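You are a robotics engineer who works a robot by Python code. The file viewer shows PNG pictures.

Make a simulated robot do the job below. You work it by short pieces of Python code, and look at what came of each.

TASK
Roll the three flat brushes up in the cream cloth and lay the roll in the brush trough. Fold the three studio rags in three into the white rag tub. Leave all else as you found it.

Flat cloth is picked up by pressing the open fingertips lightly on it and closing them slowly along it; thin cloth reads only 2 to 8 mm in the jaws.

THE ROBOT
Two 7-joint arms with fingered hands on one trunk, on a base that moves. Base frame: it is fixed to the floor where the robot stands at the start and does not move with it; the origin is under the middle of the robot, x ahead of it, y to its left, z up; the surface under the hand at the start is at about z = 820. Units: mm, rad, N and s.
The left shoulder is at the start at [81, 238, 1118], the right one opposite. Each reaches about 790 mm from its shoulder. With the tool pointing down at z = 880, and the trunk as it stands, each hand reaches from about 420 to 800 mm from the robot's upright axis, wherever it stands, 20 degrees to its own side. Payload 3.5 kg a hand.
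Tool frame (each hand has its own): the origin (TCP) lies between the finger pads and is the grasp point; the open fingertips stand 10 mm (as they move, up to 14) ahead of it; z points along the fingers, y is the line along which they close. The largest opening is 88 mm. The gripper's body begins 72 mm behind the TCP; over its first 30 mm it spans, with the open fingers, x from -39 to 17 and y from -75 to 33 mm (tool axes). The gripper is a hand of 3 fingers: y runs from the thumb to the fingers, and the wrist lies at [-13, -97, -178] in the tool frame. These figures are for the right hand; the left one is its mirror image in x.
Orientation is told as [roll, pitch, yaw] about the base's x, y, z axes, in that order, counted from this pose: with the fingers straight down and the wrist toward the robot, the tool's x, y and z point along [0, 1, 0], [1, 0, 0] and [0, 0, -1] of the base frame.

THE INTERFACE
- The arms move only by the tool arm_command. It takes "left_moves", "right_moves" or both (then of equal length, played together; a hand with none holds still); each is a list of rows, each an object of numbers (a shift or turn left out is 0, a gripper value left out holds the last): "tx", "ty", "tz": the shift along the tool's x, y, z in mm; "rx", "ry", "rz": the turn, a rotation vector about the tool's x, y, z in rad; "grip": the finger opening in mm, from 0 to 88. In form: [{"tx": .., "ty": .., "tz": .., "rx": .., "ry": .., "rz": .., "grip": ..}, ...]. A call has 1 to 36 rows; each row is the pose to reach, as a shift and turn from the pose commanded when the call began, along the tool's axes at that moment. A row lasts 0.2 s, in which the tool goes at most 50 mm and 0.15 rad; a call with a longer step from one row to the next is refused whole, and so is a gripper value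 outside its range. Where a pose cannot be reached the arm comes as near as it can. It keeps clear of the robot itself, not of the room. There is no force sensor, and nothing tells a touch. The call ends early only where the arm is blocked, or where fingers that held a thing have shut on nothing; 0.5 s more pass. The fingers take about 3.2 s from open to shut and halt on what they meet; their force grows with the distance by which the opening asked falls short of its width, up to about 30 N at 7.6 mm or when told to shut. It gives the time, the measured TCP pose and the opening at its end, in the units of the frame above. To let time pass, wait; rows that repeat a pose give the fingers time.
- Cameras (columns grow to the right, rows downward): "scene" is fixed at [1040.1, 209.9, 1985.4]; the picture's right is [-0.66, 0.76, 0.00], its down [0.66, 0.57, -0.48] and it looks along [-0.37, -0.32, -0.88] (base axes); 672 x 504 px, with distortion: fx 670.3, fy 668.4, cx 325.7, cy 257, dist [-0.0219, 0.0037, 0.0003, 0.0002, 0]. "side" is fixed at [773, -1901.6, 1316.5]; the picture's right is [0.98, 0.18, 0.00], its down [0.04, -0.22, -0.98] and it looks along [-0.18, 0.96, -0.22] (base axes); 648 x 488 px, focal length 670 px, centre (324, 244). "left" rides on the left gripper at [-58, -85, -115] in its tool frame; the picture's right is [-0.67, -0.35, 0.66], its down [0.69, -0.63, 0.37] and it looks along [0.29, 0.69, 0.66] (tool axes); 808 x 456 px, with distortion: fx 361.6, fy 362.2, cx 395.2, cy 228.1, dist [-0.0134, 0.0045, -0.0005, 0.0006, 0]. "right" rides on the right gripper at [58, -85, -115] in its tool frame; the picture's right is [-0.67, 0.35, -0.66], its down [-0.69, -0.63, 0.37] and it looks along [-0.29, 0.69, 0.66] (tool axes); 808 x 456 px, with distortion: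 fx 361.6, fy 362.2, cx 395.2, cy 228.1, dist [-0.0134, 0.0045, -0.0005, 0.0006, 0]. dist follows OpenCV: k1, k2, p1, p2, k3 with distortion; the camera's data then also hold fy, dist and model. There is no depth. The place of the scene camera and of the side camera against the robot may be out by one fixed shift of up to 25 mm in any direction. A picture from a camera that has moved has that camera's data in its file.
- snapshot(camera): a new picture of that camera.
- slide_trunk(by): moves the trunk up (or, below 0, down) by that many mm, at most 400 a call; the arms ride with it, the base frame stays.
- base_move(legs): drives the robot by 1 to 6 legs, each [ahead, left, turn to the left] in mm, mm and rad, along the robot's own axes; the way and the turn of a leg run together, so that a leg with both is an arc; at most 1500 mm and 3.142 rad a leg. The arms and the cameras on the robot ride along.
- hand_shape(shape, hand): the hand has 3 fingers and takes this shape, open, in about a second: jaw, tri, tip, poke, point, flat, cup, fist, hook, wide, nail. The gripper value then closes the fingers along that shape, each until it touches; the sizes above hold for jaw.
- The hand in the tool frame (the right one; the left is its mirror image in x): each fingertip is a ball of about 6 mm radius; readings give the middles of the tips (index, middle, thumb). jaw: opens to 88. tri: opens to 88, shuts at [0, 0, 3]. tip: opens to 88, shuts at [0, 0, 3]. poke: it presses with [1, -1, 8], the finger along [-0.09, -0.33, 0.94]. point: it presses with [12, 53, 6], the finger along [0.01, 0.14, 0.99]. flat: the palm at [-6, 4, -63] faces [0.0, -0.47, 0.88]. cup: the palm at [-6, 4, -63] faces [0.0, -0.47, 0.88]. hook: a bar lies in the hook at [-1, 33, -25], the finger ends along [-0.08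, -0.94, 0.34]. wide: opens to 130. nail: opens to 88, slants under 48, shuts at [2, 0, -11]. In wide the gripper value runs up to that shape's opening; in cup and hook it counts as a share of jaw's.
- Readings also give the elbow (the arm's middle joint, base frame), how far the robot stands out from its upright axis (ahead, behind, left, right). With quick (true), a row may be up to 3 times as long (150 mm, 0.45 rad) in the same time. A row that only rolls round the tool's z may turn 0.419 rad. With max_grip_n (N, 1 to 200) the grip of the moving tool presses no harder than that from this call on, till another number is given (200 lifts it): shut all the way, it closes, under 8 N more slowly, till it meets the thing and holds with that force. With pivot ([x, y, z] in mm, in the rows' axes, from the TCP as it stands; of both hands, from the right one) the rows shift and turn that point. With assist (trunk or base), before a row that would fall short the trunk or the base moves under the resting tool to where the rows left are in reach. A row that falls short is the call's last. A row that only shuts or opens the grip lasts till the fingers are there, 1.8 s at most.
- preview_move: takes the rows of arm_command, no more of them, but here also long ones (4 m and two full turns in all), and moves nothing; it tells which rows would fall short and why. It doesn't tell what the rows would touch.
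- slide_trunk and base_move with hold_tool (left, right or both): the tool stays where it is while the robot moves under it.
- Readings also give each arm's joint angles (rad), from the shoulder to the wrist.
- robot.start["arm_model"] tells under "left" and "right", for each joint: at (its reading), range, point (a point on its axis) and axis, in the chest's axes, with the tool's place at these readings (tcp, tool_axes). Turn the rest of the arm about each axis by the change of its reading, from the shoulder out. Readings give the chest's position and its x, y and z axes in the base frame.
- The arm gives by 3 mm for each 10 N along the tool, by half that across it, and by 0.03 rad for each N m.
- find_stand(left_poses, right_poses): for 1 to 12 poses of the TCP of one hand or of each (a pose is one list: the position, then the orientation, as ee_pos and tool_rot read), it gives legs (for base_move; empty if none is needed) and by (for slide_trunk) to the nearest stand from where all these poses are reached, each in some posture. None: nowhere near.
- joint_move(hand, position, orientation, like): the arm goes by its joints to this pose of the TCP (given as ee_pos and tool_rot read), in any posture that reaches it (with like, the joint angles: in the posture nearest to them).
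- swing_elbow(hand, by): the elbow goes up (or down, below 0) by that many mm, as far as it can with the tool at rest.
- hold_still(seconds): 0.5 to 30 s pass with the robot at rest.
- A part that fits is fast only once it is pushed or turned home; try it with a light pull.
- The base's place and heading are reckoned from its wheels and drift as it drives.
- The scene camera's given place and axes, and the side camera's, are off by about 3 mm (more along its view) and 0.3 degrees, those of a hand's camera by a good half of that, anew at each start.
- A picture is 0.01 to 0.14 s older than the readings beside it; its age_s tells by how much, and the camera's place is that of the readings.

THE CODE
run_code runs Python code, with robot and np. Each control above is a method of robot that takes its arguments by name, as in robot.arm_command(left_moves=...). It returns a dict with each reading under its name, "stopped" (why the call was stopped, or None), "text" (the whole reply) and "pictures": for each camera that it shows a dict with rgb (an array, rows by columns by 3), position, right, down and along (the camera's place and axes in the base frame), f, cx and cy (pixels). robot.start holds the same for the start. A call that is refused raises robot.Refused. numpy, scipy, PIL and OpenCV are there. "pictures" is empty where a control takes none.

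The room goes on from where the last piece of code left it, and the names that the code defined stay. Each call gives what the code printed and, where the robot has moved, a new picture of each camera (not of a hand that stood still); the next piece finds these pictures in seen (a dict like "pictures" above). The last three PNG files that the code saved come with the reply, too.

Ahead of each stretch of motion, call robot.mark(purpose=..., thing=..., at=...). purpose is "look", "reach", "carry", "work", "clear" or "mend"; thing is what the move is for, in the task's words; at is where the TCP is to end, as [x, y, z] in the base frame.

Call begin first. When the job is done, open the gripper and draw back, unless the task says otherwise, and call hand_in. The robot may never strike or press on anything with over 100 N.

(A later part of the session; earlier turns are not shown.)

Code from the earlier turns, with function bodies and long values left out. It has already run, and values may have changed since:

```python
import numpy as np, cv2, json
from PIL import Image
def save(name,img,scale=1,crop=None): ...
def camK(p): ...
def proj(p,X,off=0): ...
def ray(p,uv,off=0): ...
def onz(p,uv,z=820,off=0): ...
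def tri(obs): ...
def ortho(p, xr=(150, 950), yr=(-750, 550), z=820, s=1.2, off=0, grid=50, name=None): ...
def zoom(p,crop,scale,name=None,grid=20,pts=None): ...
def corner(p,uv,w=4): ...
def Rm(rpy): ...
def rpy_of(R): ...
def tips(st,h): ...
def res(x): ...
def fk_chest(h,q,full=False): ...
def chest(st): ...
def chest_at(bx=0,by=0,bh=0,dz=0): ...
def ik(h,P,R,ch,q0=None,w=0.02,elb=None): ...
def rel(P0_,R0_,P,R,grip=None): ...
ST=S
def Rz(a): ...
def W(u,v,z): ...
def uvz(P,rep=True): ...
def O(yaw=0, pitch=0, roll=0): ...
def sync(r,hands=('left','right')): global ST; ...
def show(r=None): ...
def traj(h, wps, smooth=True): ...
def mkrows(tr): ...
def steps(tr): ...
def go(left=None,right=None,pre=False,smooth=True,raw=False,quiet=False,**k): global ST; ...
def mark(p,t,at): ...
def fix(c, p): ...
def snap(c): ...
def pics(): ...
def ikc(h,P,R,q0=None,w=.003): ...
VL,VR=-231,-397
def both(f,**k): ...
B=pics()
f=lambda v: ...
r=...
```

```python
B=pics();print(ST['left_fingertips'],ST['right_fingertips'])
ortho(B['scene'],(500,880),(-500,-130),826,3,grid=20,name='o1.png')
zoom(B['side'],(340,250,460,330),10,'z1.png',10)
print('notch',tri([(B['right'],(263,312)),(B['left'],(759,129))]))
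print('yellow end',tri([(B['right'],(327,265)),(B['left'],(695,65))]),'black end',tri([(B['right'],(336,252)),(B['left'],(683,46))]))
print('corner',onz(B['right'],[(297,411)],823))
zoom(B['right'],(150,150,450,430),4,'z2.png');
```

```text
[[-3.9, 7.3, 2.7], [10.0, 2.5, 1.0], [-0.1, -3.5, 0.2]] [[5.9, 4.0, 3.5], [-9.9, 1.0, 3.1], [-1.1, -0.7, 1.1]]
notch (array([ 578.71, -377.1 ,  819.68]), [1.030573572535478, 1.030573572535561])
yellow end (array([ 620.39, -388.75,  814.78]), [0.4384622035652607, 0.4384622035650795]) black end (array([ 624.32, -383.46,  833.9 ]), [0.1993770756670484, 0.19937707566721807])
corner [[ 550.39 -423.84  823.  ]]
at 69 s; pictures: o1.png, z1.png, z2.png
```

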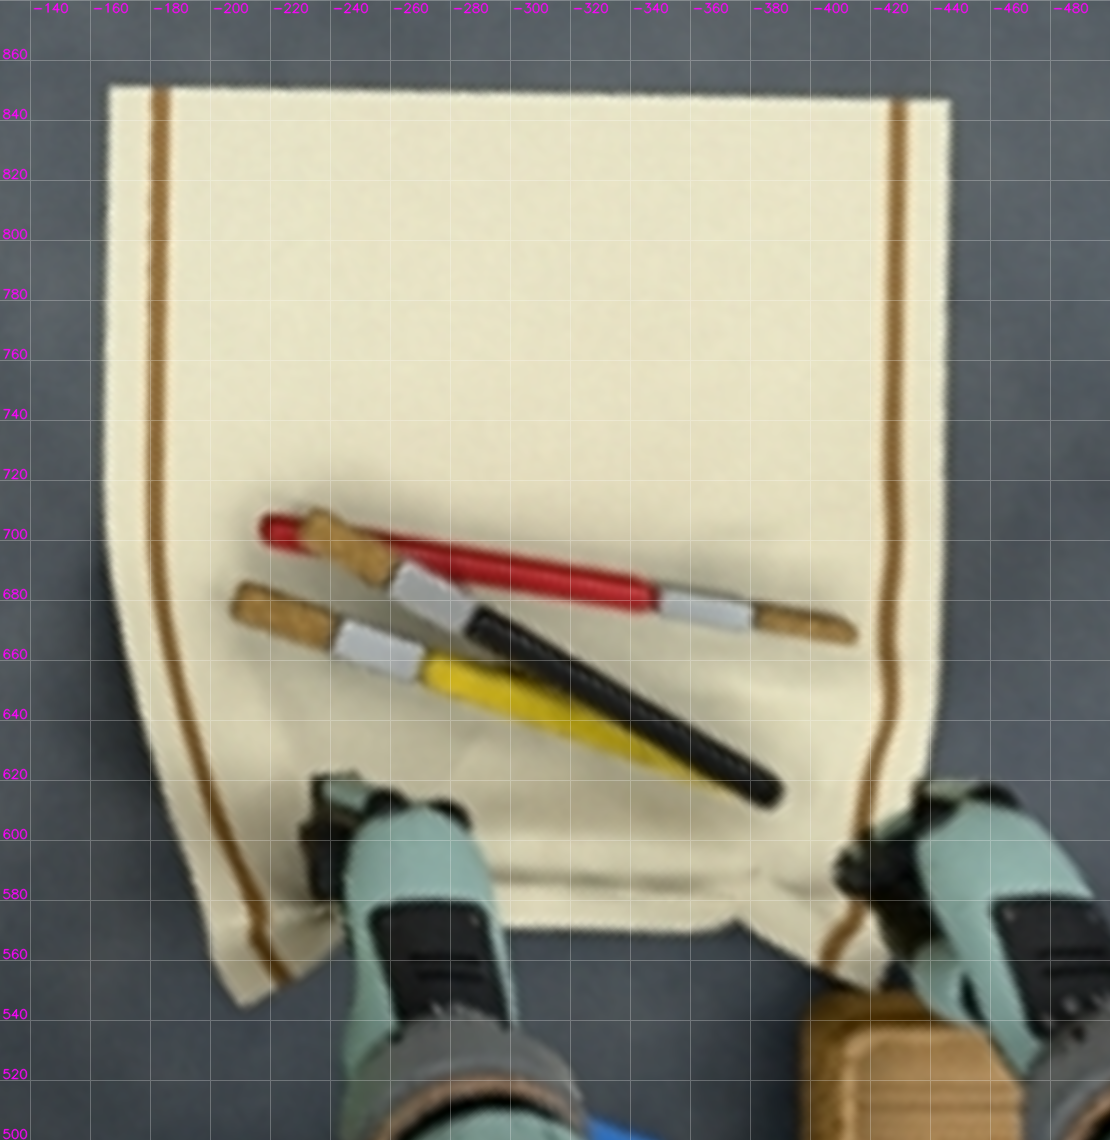

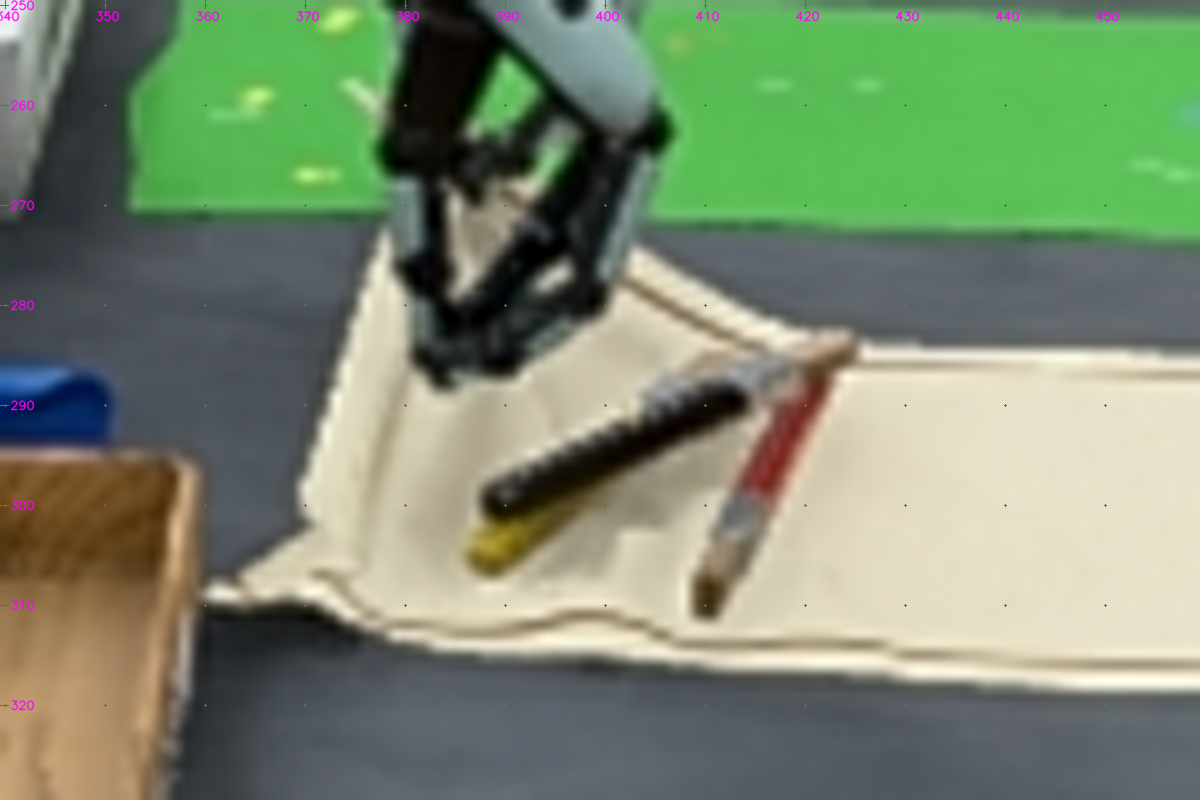

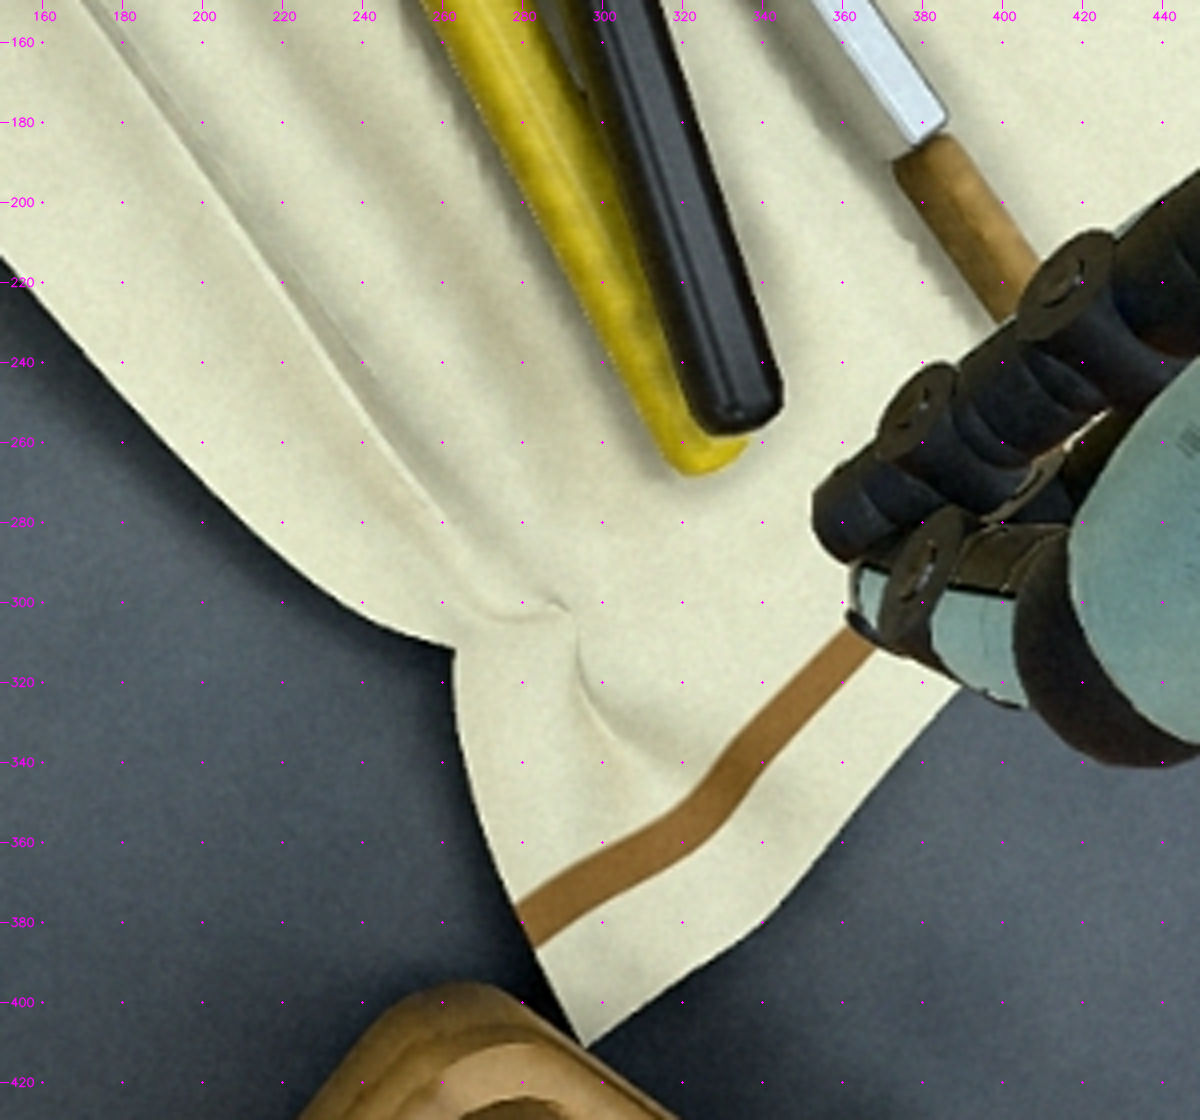

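```python
wr=[(W(603,-406,872),O(0,8,0),46,5),(W(597,-408,845),O(0,0,0),46,4),(W(597,-408,829.5),O(0,-1,0),46,3),(None,None,46,1)]
wl=[(W(604,-238,862),O(0,10,0),None,9)]
if 'every row' in go(left=wl,right=wr,pre=True):
    mark('mend','cream cloth near edge',W(597,-408,829.5))
    r=go(left=wl,right=wr);print(r['right_fingertips'])
    p1=snap('right')
    r=go(right=[(W(597,-405,829.5),None,0,11),(None,None,0,2)],max_grip_n=15);print(r['right_fingertips'])
    zoom(p1,(200,150,520,450),3,'z1.png')
```

```text
{'left': (13, 2.7, 0.016), 'right': (13, 7.9, 0.035)}
every row is in reach
t 72.1 stopped None
left uvz [ 604.9  -237.16  861.9 ] rpy [-0.    9.91 -0.  ] w 4.1 err [ 0.83  0.91 -0.1 ] elb [ 390.   21. 1025.] q [1.862, 0.853, -1.187, 1.571, 1.772, -1.773, 1.688]
right uvz [ 596.7  -407.66  830.3 ] rpy [ 0.23 -0.92  0.28] w 44.6 err [-0.32  0.31  0.8 ] elb [ 372. -682. 1030.] q [1.859, 0.969, -1.353, 1.81, 1.475, -1.55, 1.808]
[[5.1, 29.3, 4.3], [-9.8, 28.6, 2.6], [0.4, -29.8, 2.6]]
t 76.7 stopped None
left uvz [ 605.02 -236.97  861.7 ] rpy [-0.    9.91 -0.  ] w 4.1 err [ 0.93  1.11 -0.3 ] elb [ 390.   21. 1025.] q [1.862, 0.853, -1.187, 1.571, 1.772, -1.773, 1.688]
right uvz [ 596.93 -404.87  829.4 ] rpy [ 0.23 -0.8   0.23] w 2.5 err [-0.08  0.12 -0.1 ] elb [ 373. -680. 1029.] q [1.861, 0.962, -1.354, 1.806, 1.473, -1.552, 1.812]
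[[4.0, 4.5, 3.0], [-9.6, 3.5, 2.1], [-1.2, 0.6, -1.7]]
at 77 s; pictures: scene, right, left, side, z1.png
```

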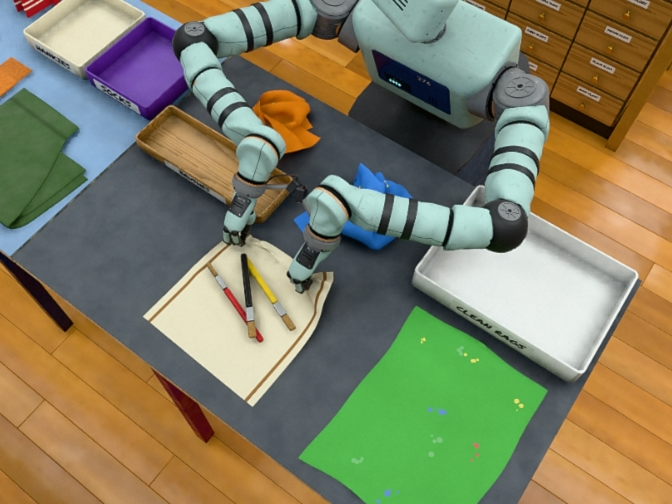

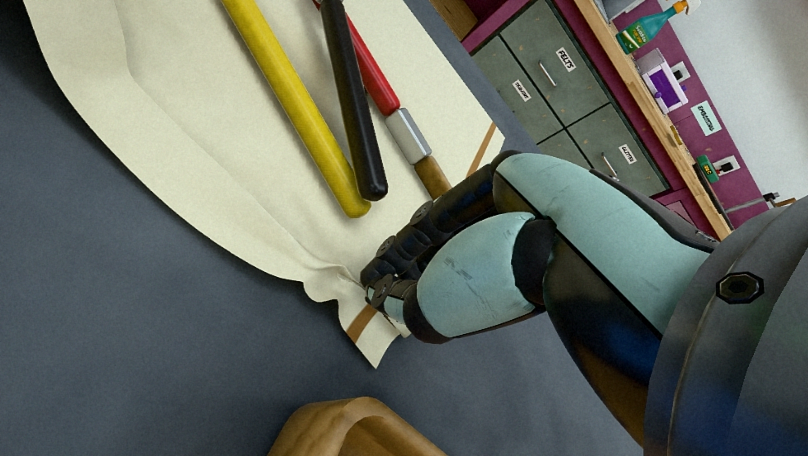

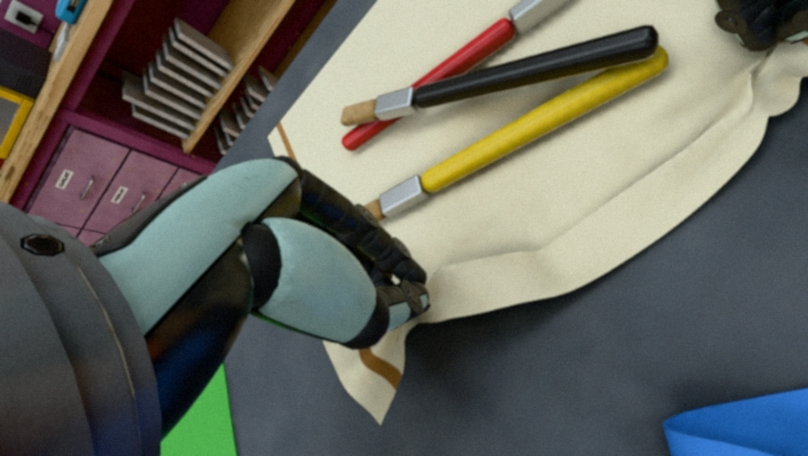

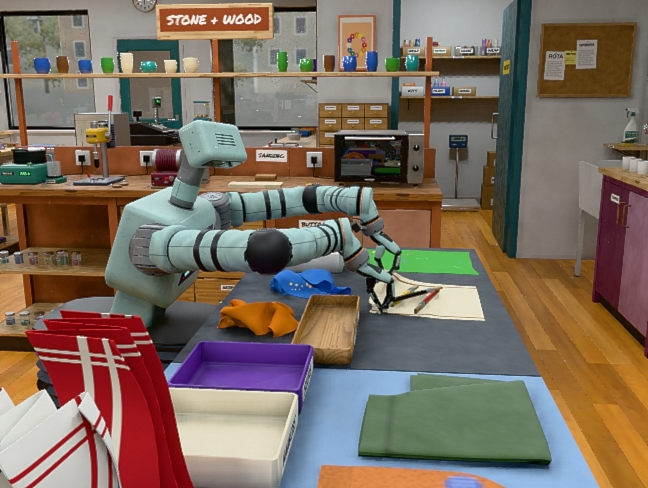

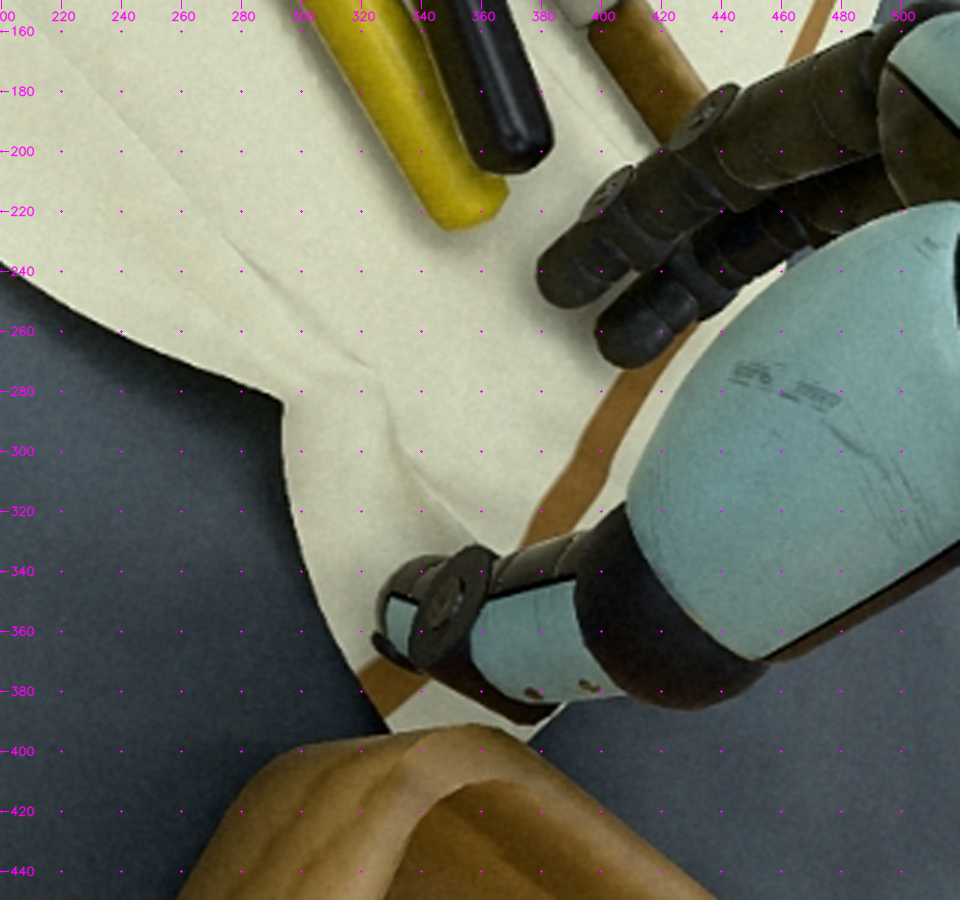

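```python
B=pics()
ortho(B['scene'],(500,880),(-500,-130),828,3,grid=20,name='o1.png')
zoom(B['side'],(340,250,490,330),9,'z1.png',10)
zoom(B['right'],(240,200,460,400),5,'z2.png');
```

```text
at 77 s; pictures: o1.png, z1.png, z2.png
```

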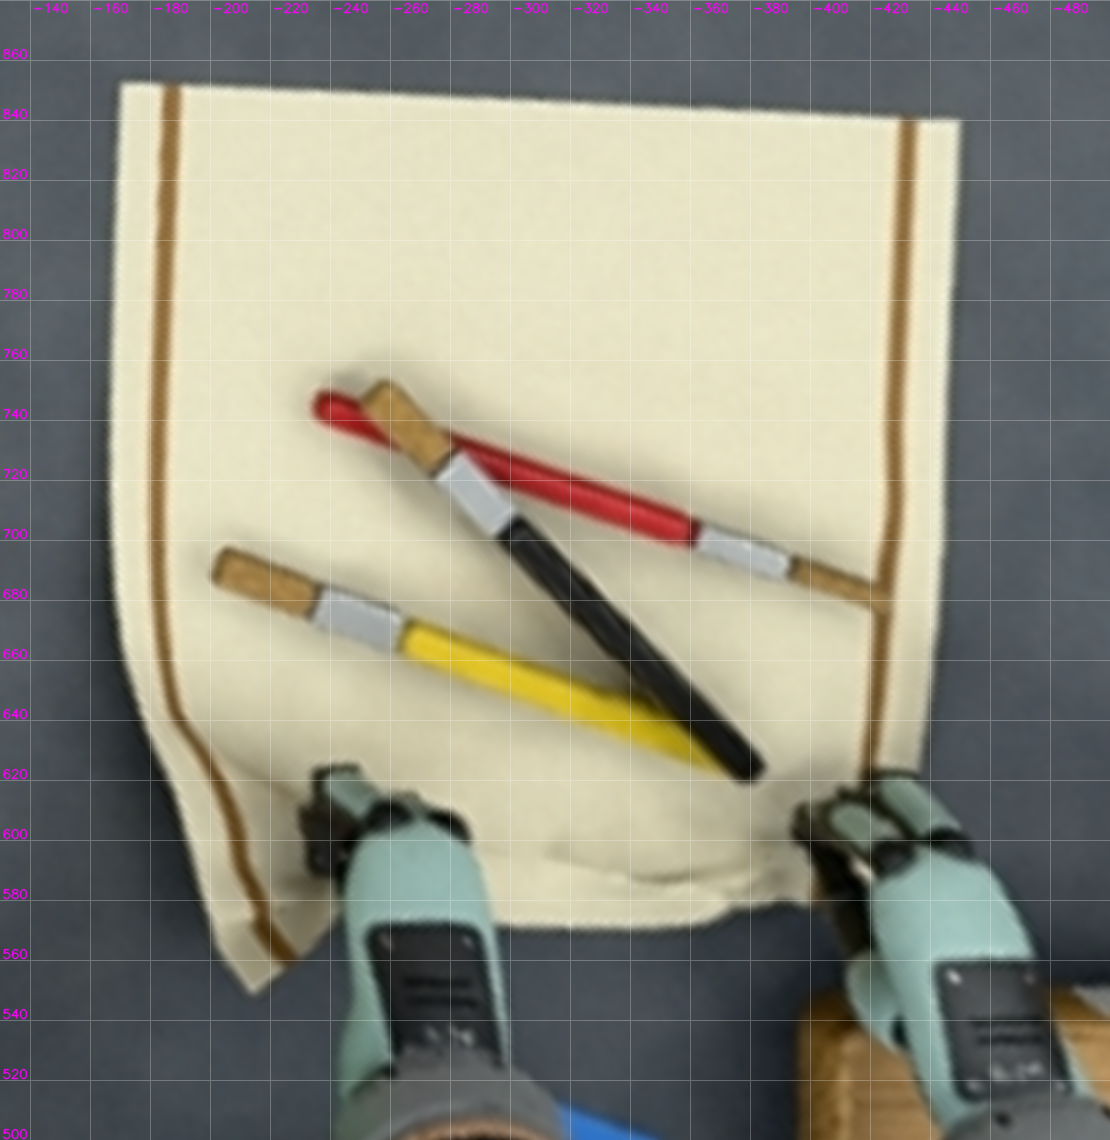

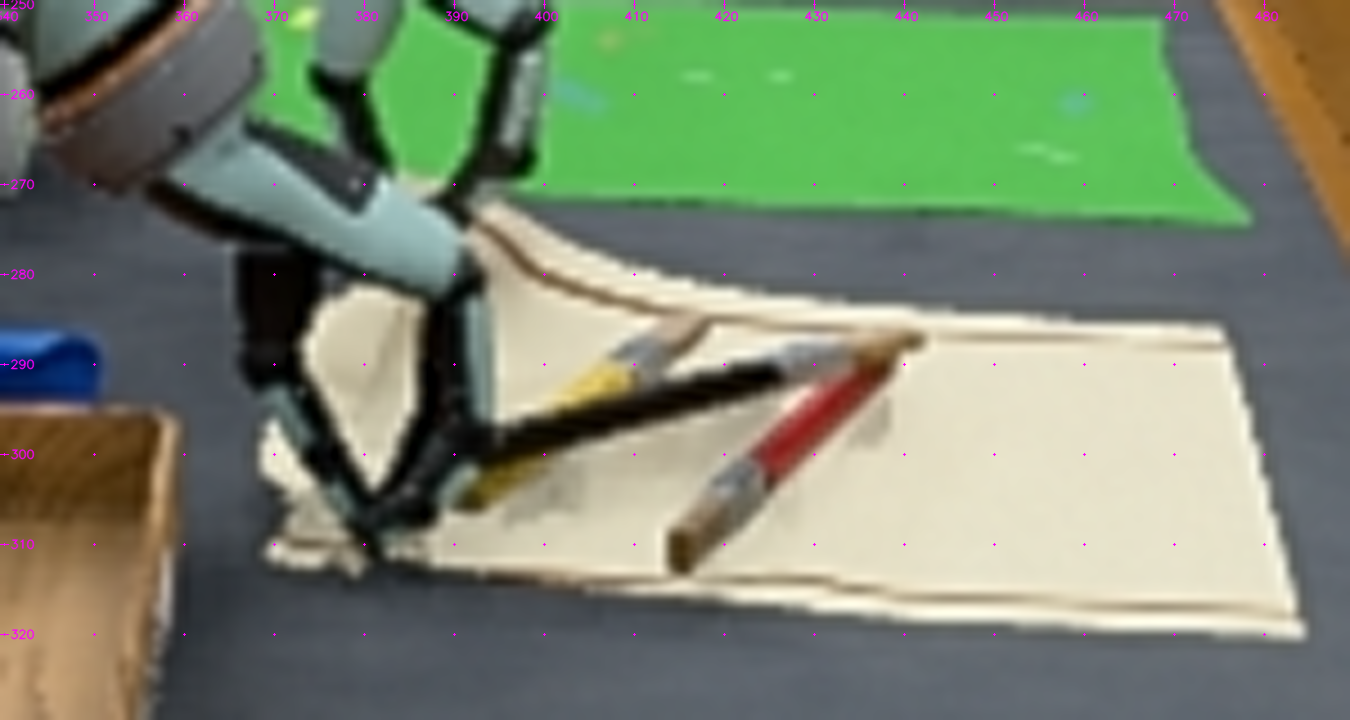

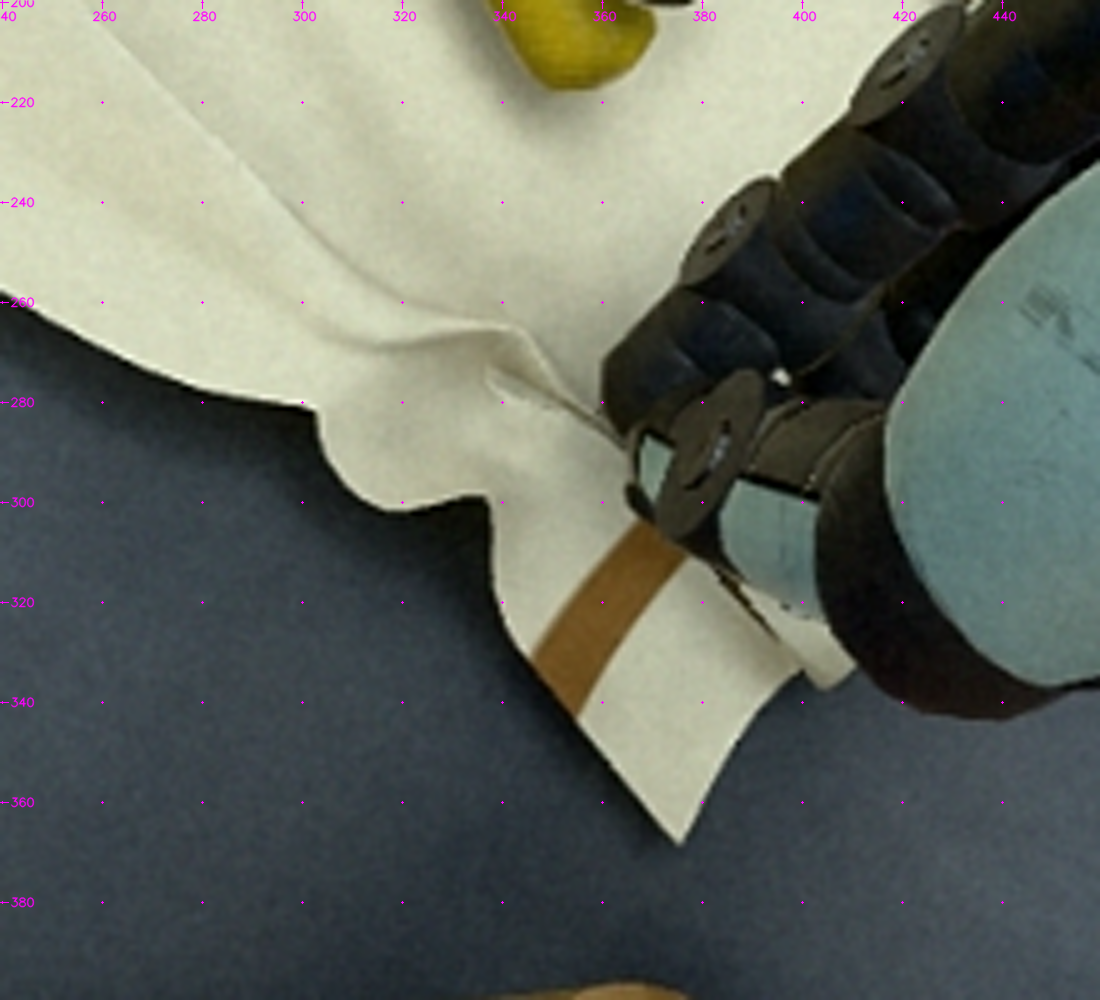

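```python
a=ortho(p1,(550,800),(-470,-180),828,2.5,grid=20)
b=ortho(B['right'],(550,800),(-470,-180),828,2.5,grid=20)
Image.fromarray(np.hstack([a,b])).save('o1.png')
r=robot.snapshot(camera='scene');print(r.get('t'),r['text'][:200])
ortho(fix('scene',r['pictures']['scene']),(500,880),(-500,-130),828,2,grid=20,name='o2.png');
```

```text
None taken
at 81 s; pictures: o1.png, o2.png
```

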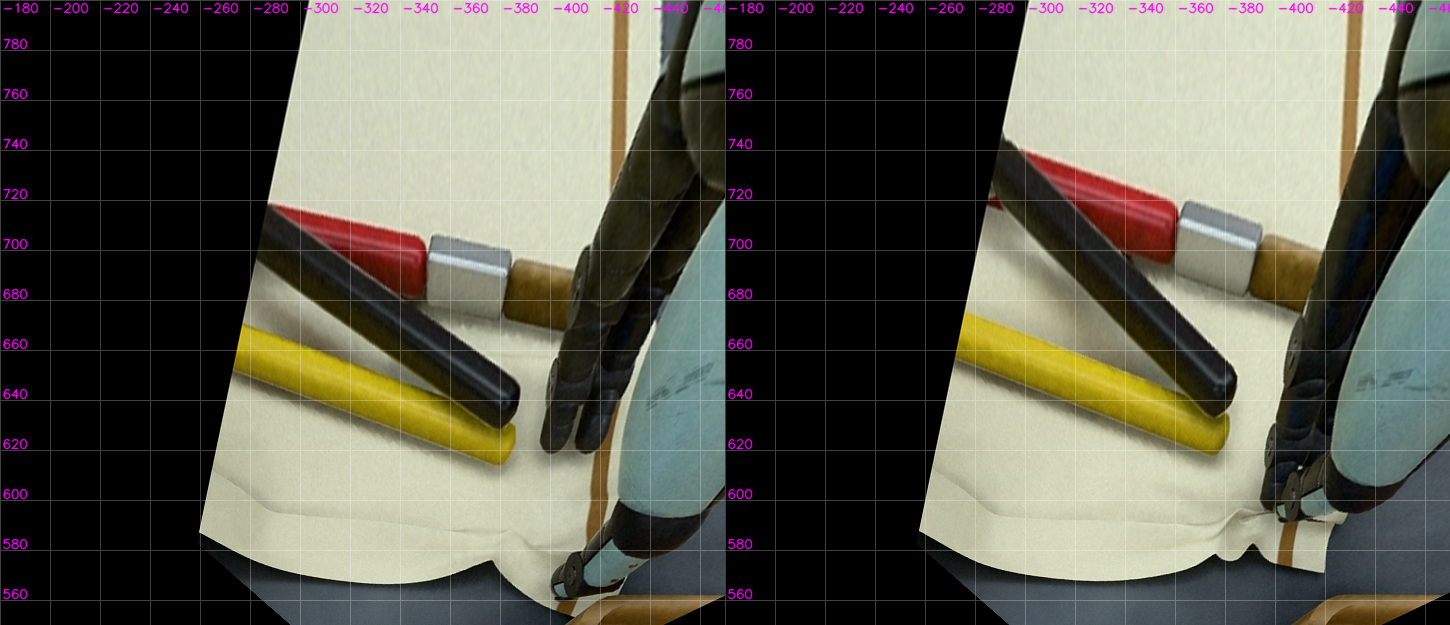

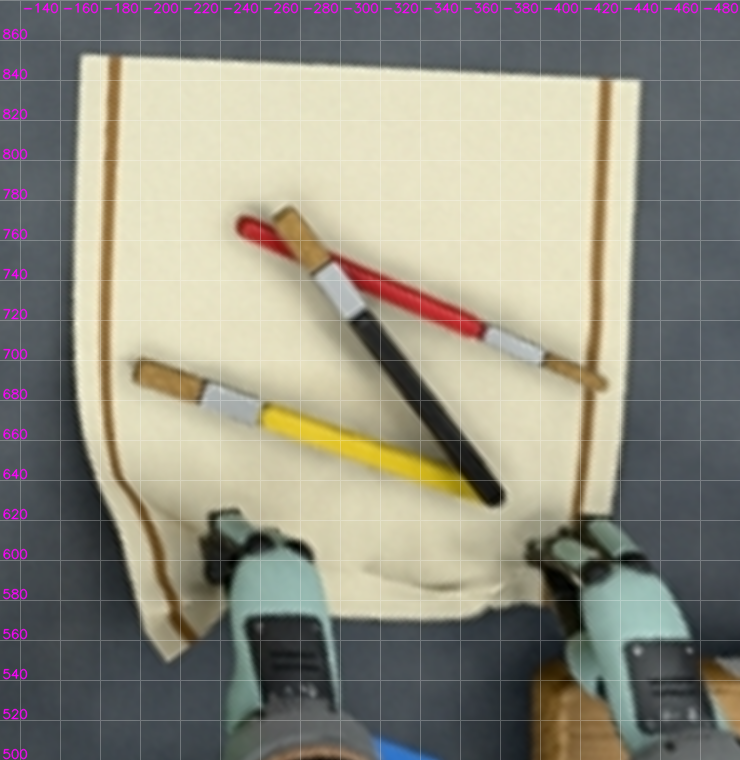

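```python
mark('mend','cream cloth',W(600,-225,890))
wl=[(W(590,-230,836),O(0,0,0),0,3),(None,None,30,4),(W(600,-225,890),None,40,4)]
wr=[(W(597,-407,832),None,25,3),(W(597,-407,840),None,34,3),(W(605,-410,890),O(0,0,0),40,5)]
r=go(left=wl,right=wr)
B=pics();s1=snap('scene')
ortho(s1,(500,880),(-500,-130),828,3,grid=20,name='o1.png');
```

```text
t 83.7 stopped None
left uvz [ 601.18 -223.81  890.2 ] rpy [ 0.11  0.   -0.  ] w 38.4 err [1.08 1.28 0.2 ] elb [ 378.   46. 1037.] q [1.868, 0.949, -1.171, 1.749, 1.639, -1.758, 1.775]
right uvz [ 605.72 -410.21  889.8 ] rpy [0.   0.29 0.23] w 39.8 err [ 0.74 -0.15 -0.2 ] elb [ 369. -676. 1063.] q [1.977, 0.984, -1.33, 1.728, 1.653, -1.604, 1.719]
at 84 s; pictures: scene, right, left, side, o1.png
```

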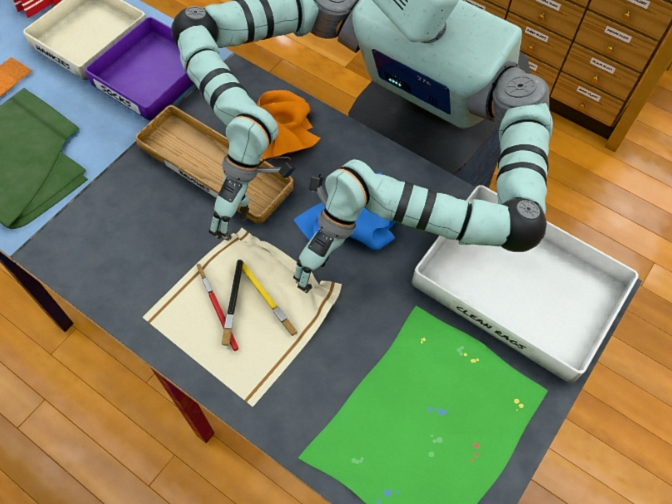

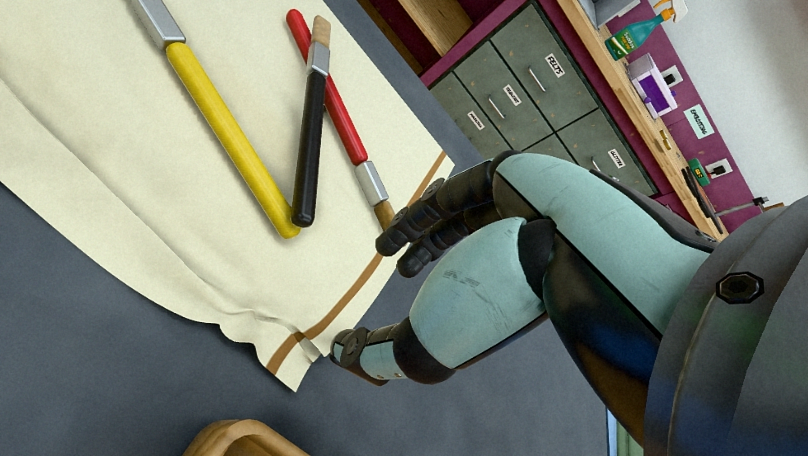

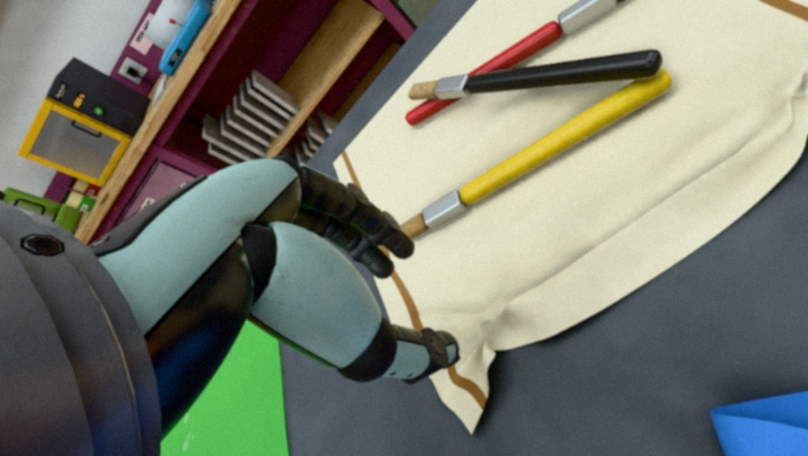

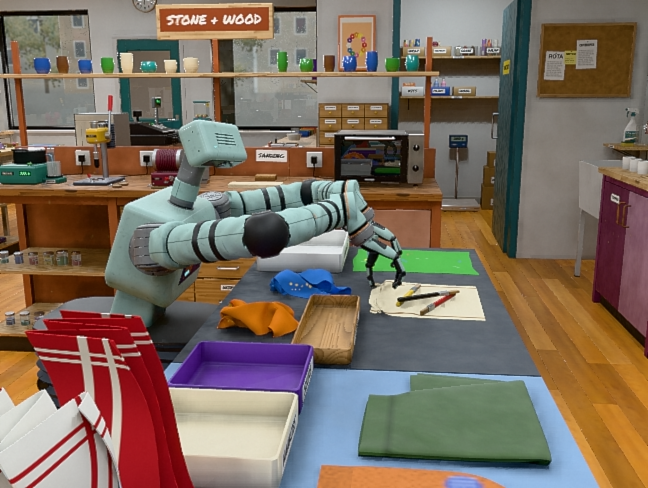

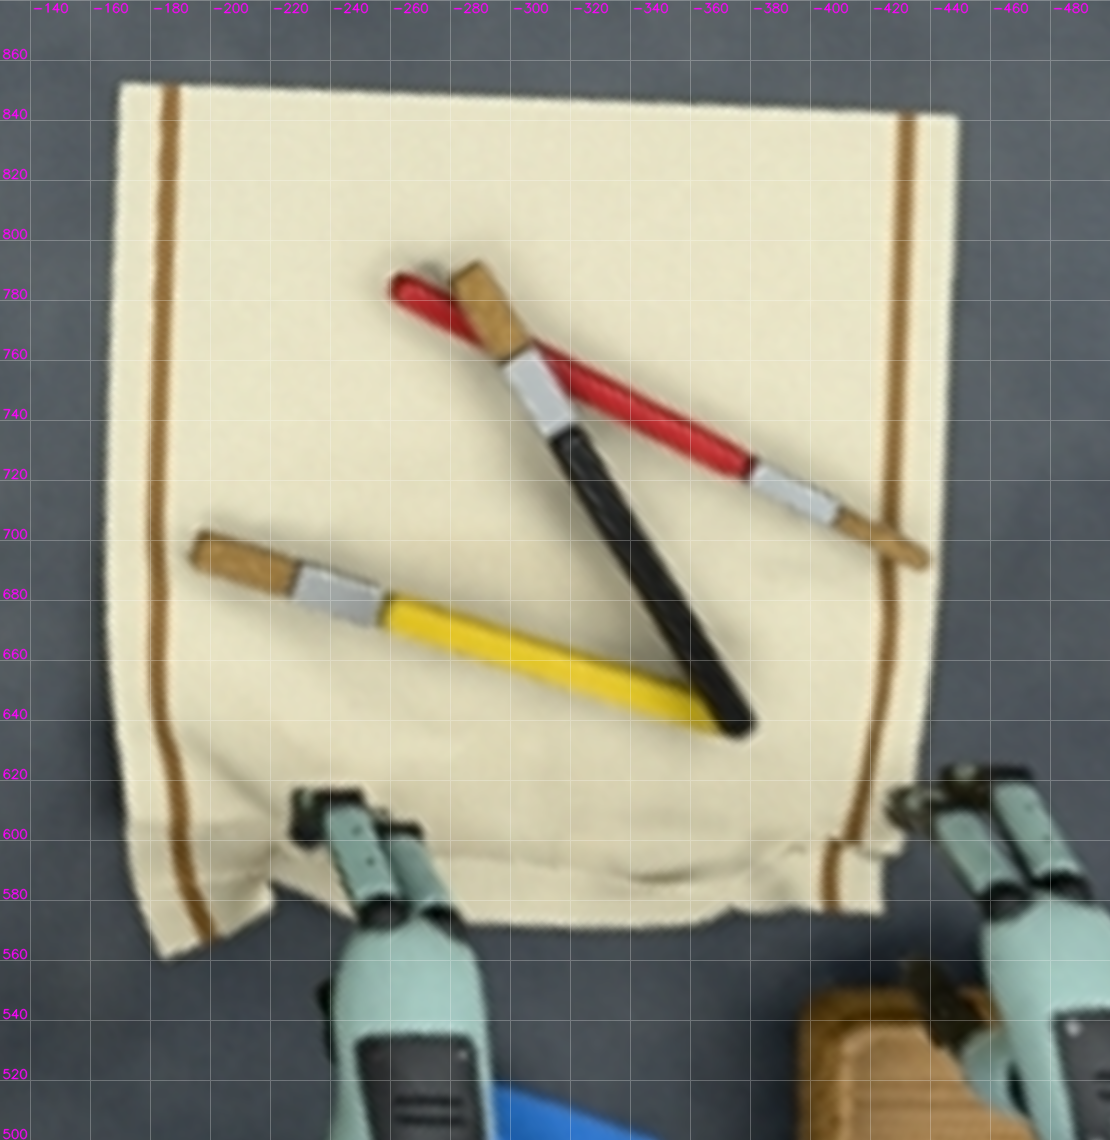

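```python
s2=snap('scene');r2=snap('right')
a=ortho(s1,(540,880),(-480,-140),828,2,grid=20);b=ortho(s2,(540,880),(-480,-140),828,2,grid=20)
Image.fromarray(np.hstack([a,b])).save('o1.png')
zoom(r2,(180,270,380,410),6,'z1.png');
```

```text
at 88 s; pictures: o1.png, z1.png
```

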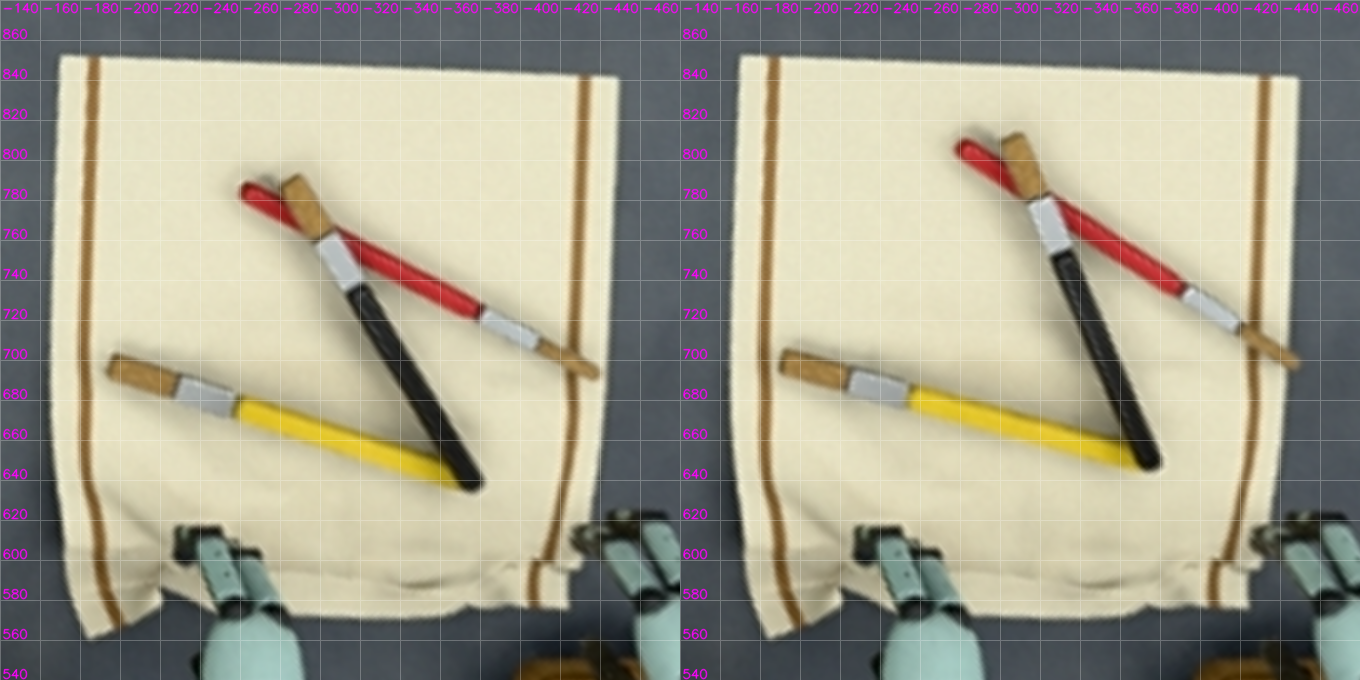

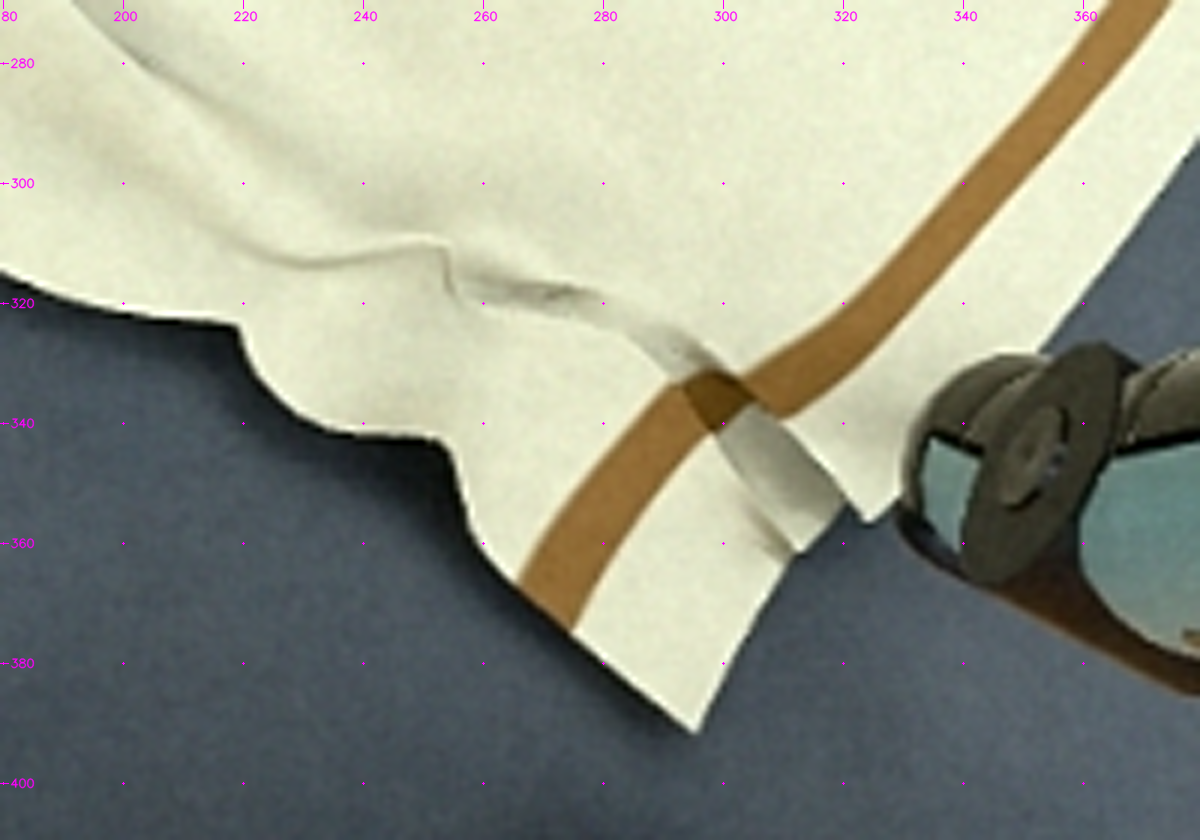

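```python
l2=snap('left')
a=ortho(r2,(600,850),(-460,-180),840,2,grid=20);b=ortho(l2,(600,850),(-460,-180),840,2,grid=20);c=ortho(snap('scene'),(600,850),(-460,-180),840,2,grid=20)
Image.fromarray(np.hstack([a,b,c])).save('o1.png')
for roll in(0,8,14): print(roll,ikc('left',W(706,-351,836),O(-72,0,roll)))
```

```text
0 (array([ 1.98,  0.22, -1.26,  0.2 ,  2.44, -1.35, -0.58]), 12.0, array([ 397., -167., 1006.]))
8 (array([ 1.91,  0.28, -1.  ,  0.41,  2.02, -1.3 , -0.5 ]), 0.0, array([ 403., -145.,  998.]))
14 (array([ 1.89,  0.4 , -1.17,  0.69,  1.97, -1.14, -0.39]), 0.0, array([ 409., -108.,  997.]))
at 89 s; pictures: o1.png
```

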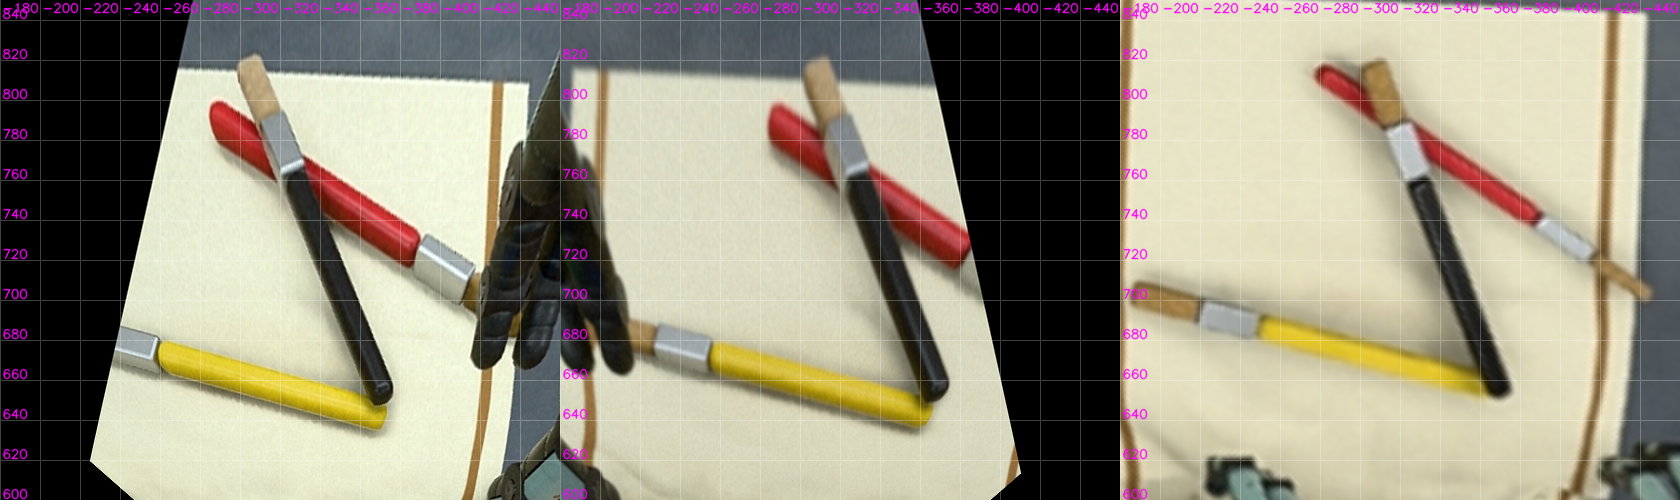

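```python
wl=[(W(660,-290,895),O(-35,0,6),40,5),(W(703,-347,868),O(-71,0,10),38,5),(W(707,-350,838),O(-72,0,10),34,3),(None,None,0,1)]
wr=[(W(615,-490,905),None,36,4)]
if 'every row' in go(left=wl,right=wr,pre=True):
    mark('mend','black flat brush',W(707,-350,838))
    r=go(left=wl,right=wr,max_grip_n=7);print(r['left_fingertips'])
    if 6<r['left_gripper_width']<18:
        r=go(left=[(W(705,-348,862),None,None,3),(W(680,-250,895),O(-40,0,10),None,5),(W(670,-190,900),O(-15,0,10),None,4)])
```

```text
{'left': (14, 19.3, 0.126), 'right': (14, 20.5, 0.0)}
every row is in reach
t 94.2 stopped None
left uvz [ 710.36 -350.58  837.6 ] rpy [  9.8    0.23 -71.91] w 7.6 err [ 3.4  -0.31 -0.4 ] elb [ 403. -134.  988.] q [1.857, 0.295, -0.815, 0.522, 1.805, -1.34, -0.421]
right uvz [ 615.51 -490.08  904.2 ] rpy [0.   0.29 0.23] w 37.5 err [ 0.52 -0.04 -0.8 ] elb [ 336. -728. 1063.] q [1.916, 1.178, -1.269, 1.747, 1.682, -1.539, 1.513]
[[-4.9, 6.7, 3.1], [8.7, 9.4, 3.3], [0.4, -13.3, 3.1]]
t 97.0 stopped None
left uvz [ 672.15 -189.31  899.6 ] rpy [  9.91  -0.29 -15.13] w 6.7 err [ 2.08  0.86 -0.4 ] elb [ 385.   34. 1023.] q [1.831, 0.887, -1.084, 1.44, 1.56, -1.623, 1.136]
right uvz [ 615.56 -489.48  904.4 ] rpy [0.   0.23 0.23] w 37.5 err [ 0.52  0.56 -0.6 ] elb [ 337. -728. 1062.] q [1.918, 1.178, -1.269, 1.747, 1.684, -1.541, 1.513]
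at 97 s; pictures: scene, right, left, side
```

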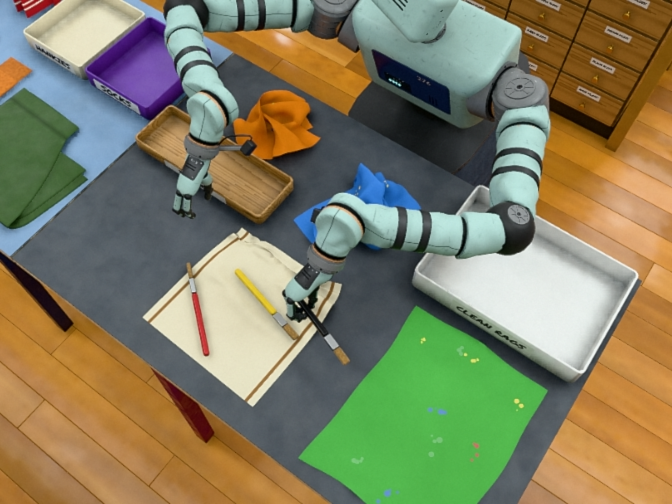

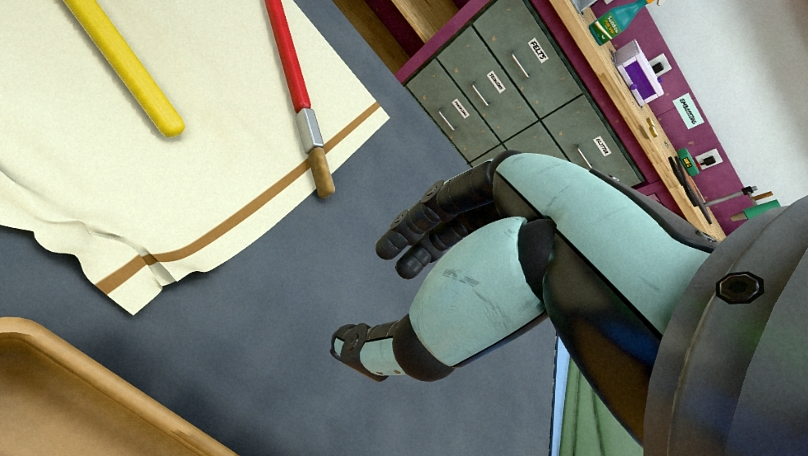

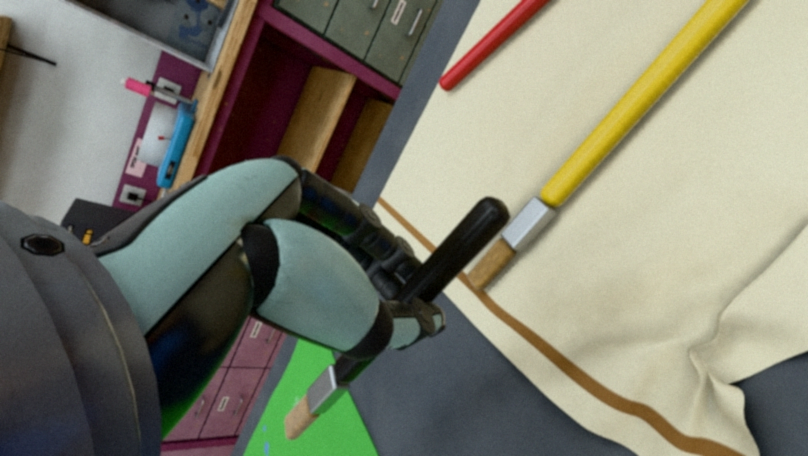

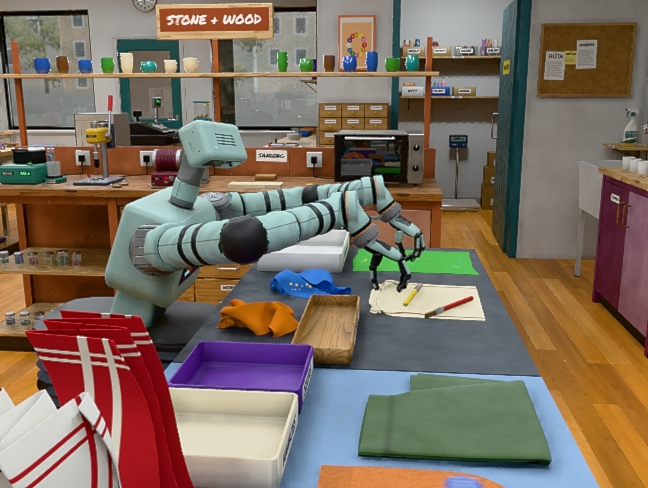

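```python
B=pics();s2=snap('scene')
a=ortho(B['scene'],(540,880),(-480,-60),828,2,grid=20);b=ortho(s2,(540,880),(-480,-60),828,2,grid=20)
Image.fromarray(np.hstack([a,b])).save('o1.png')
```

```text
at 97 s; pictures: o1.png
```

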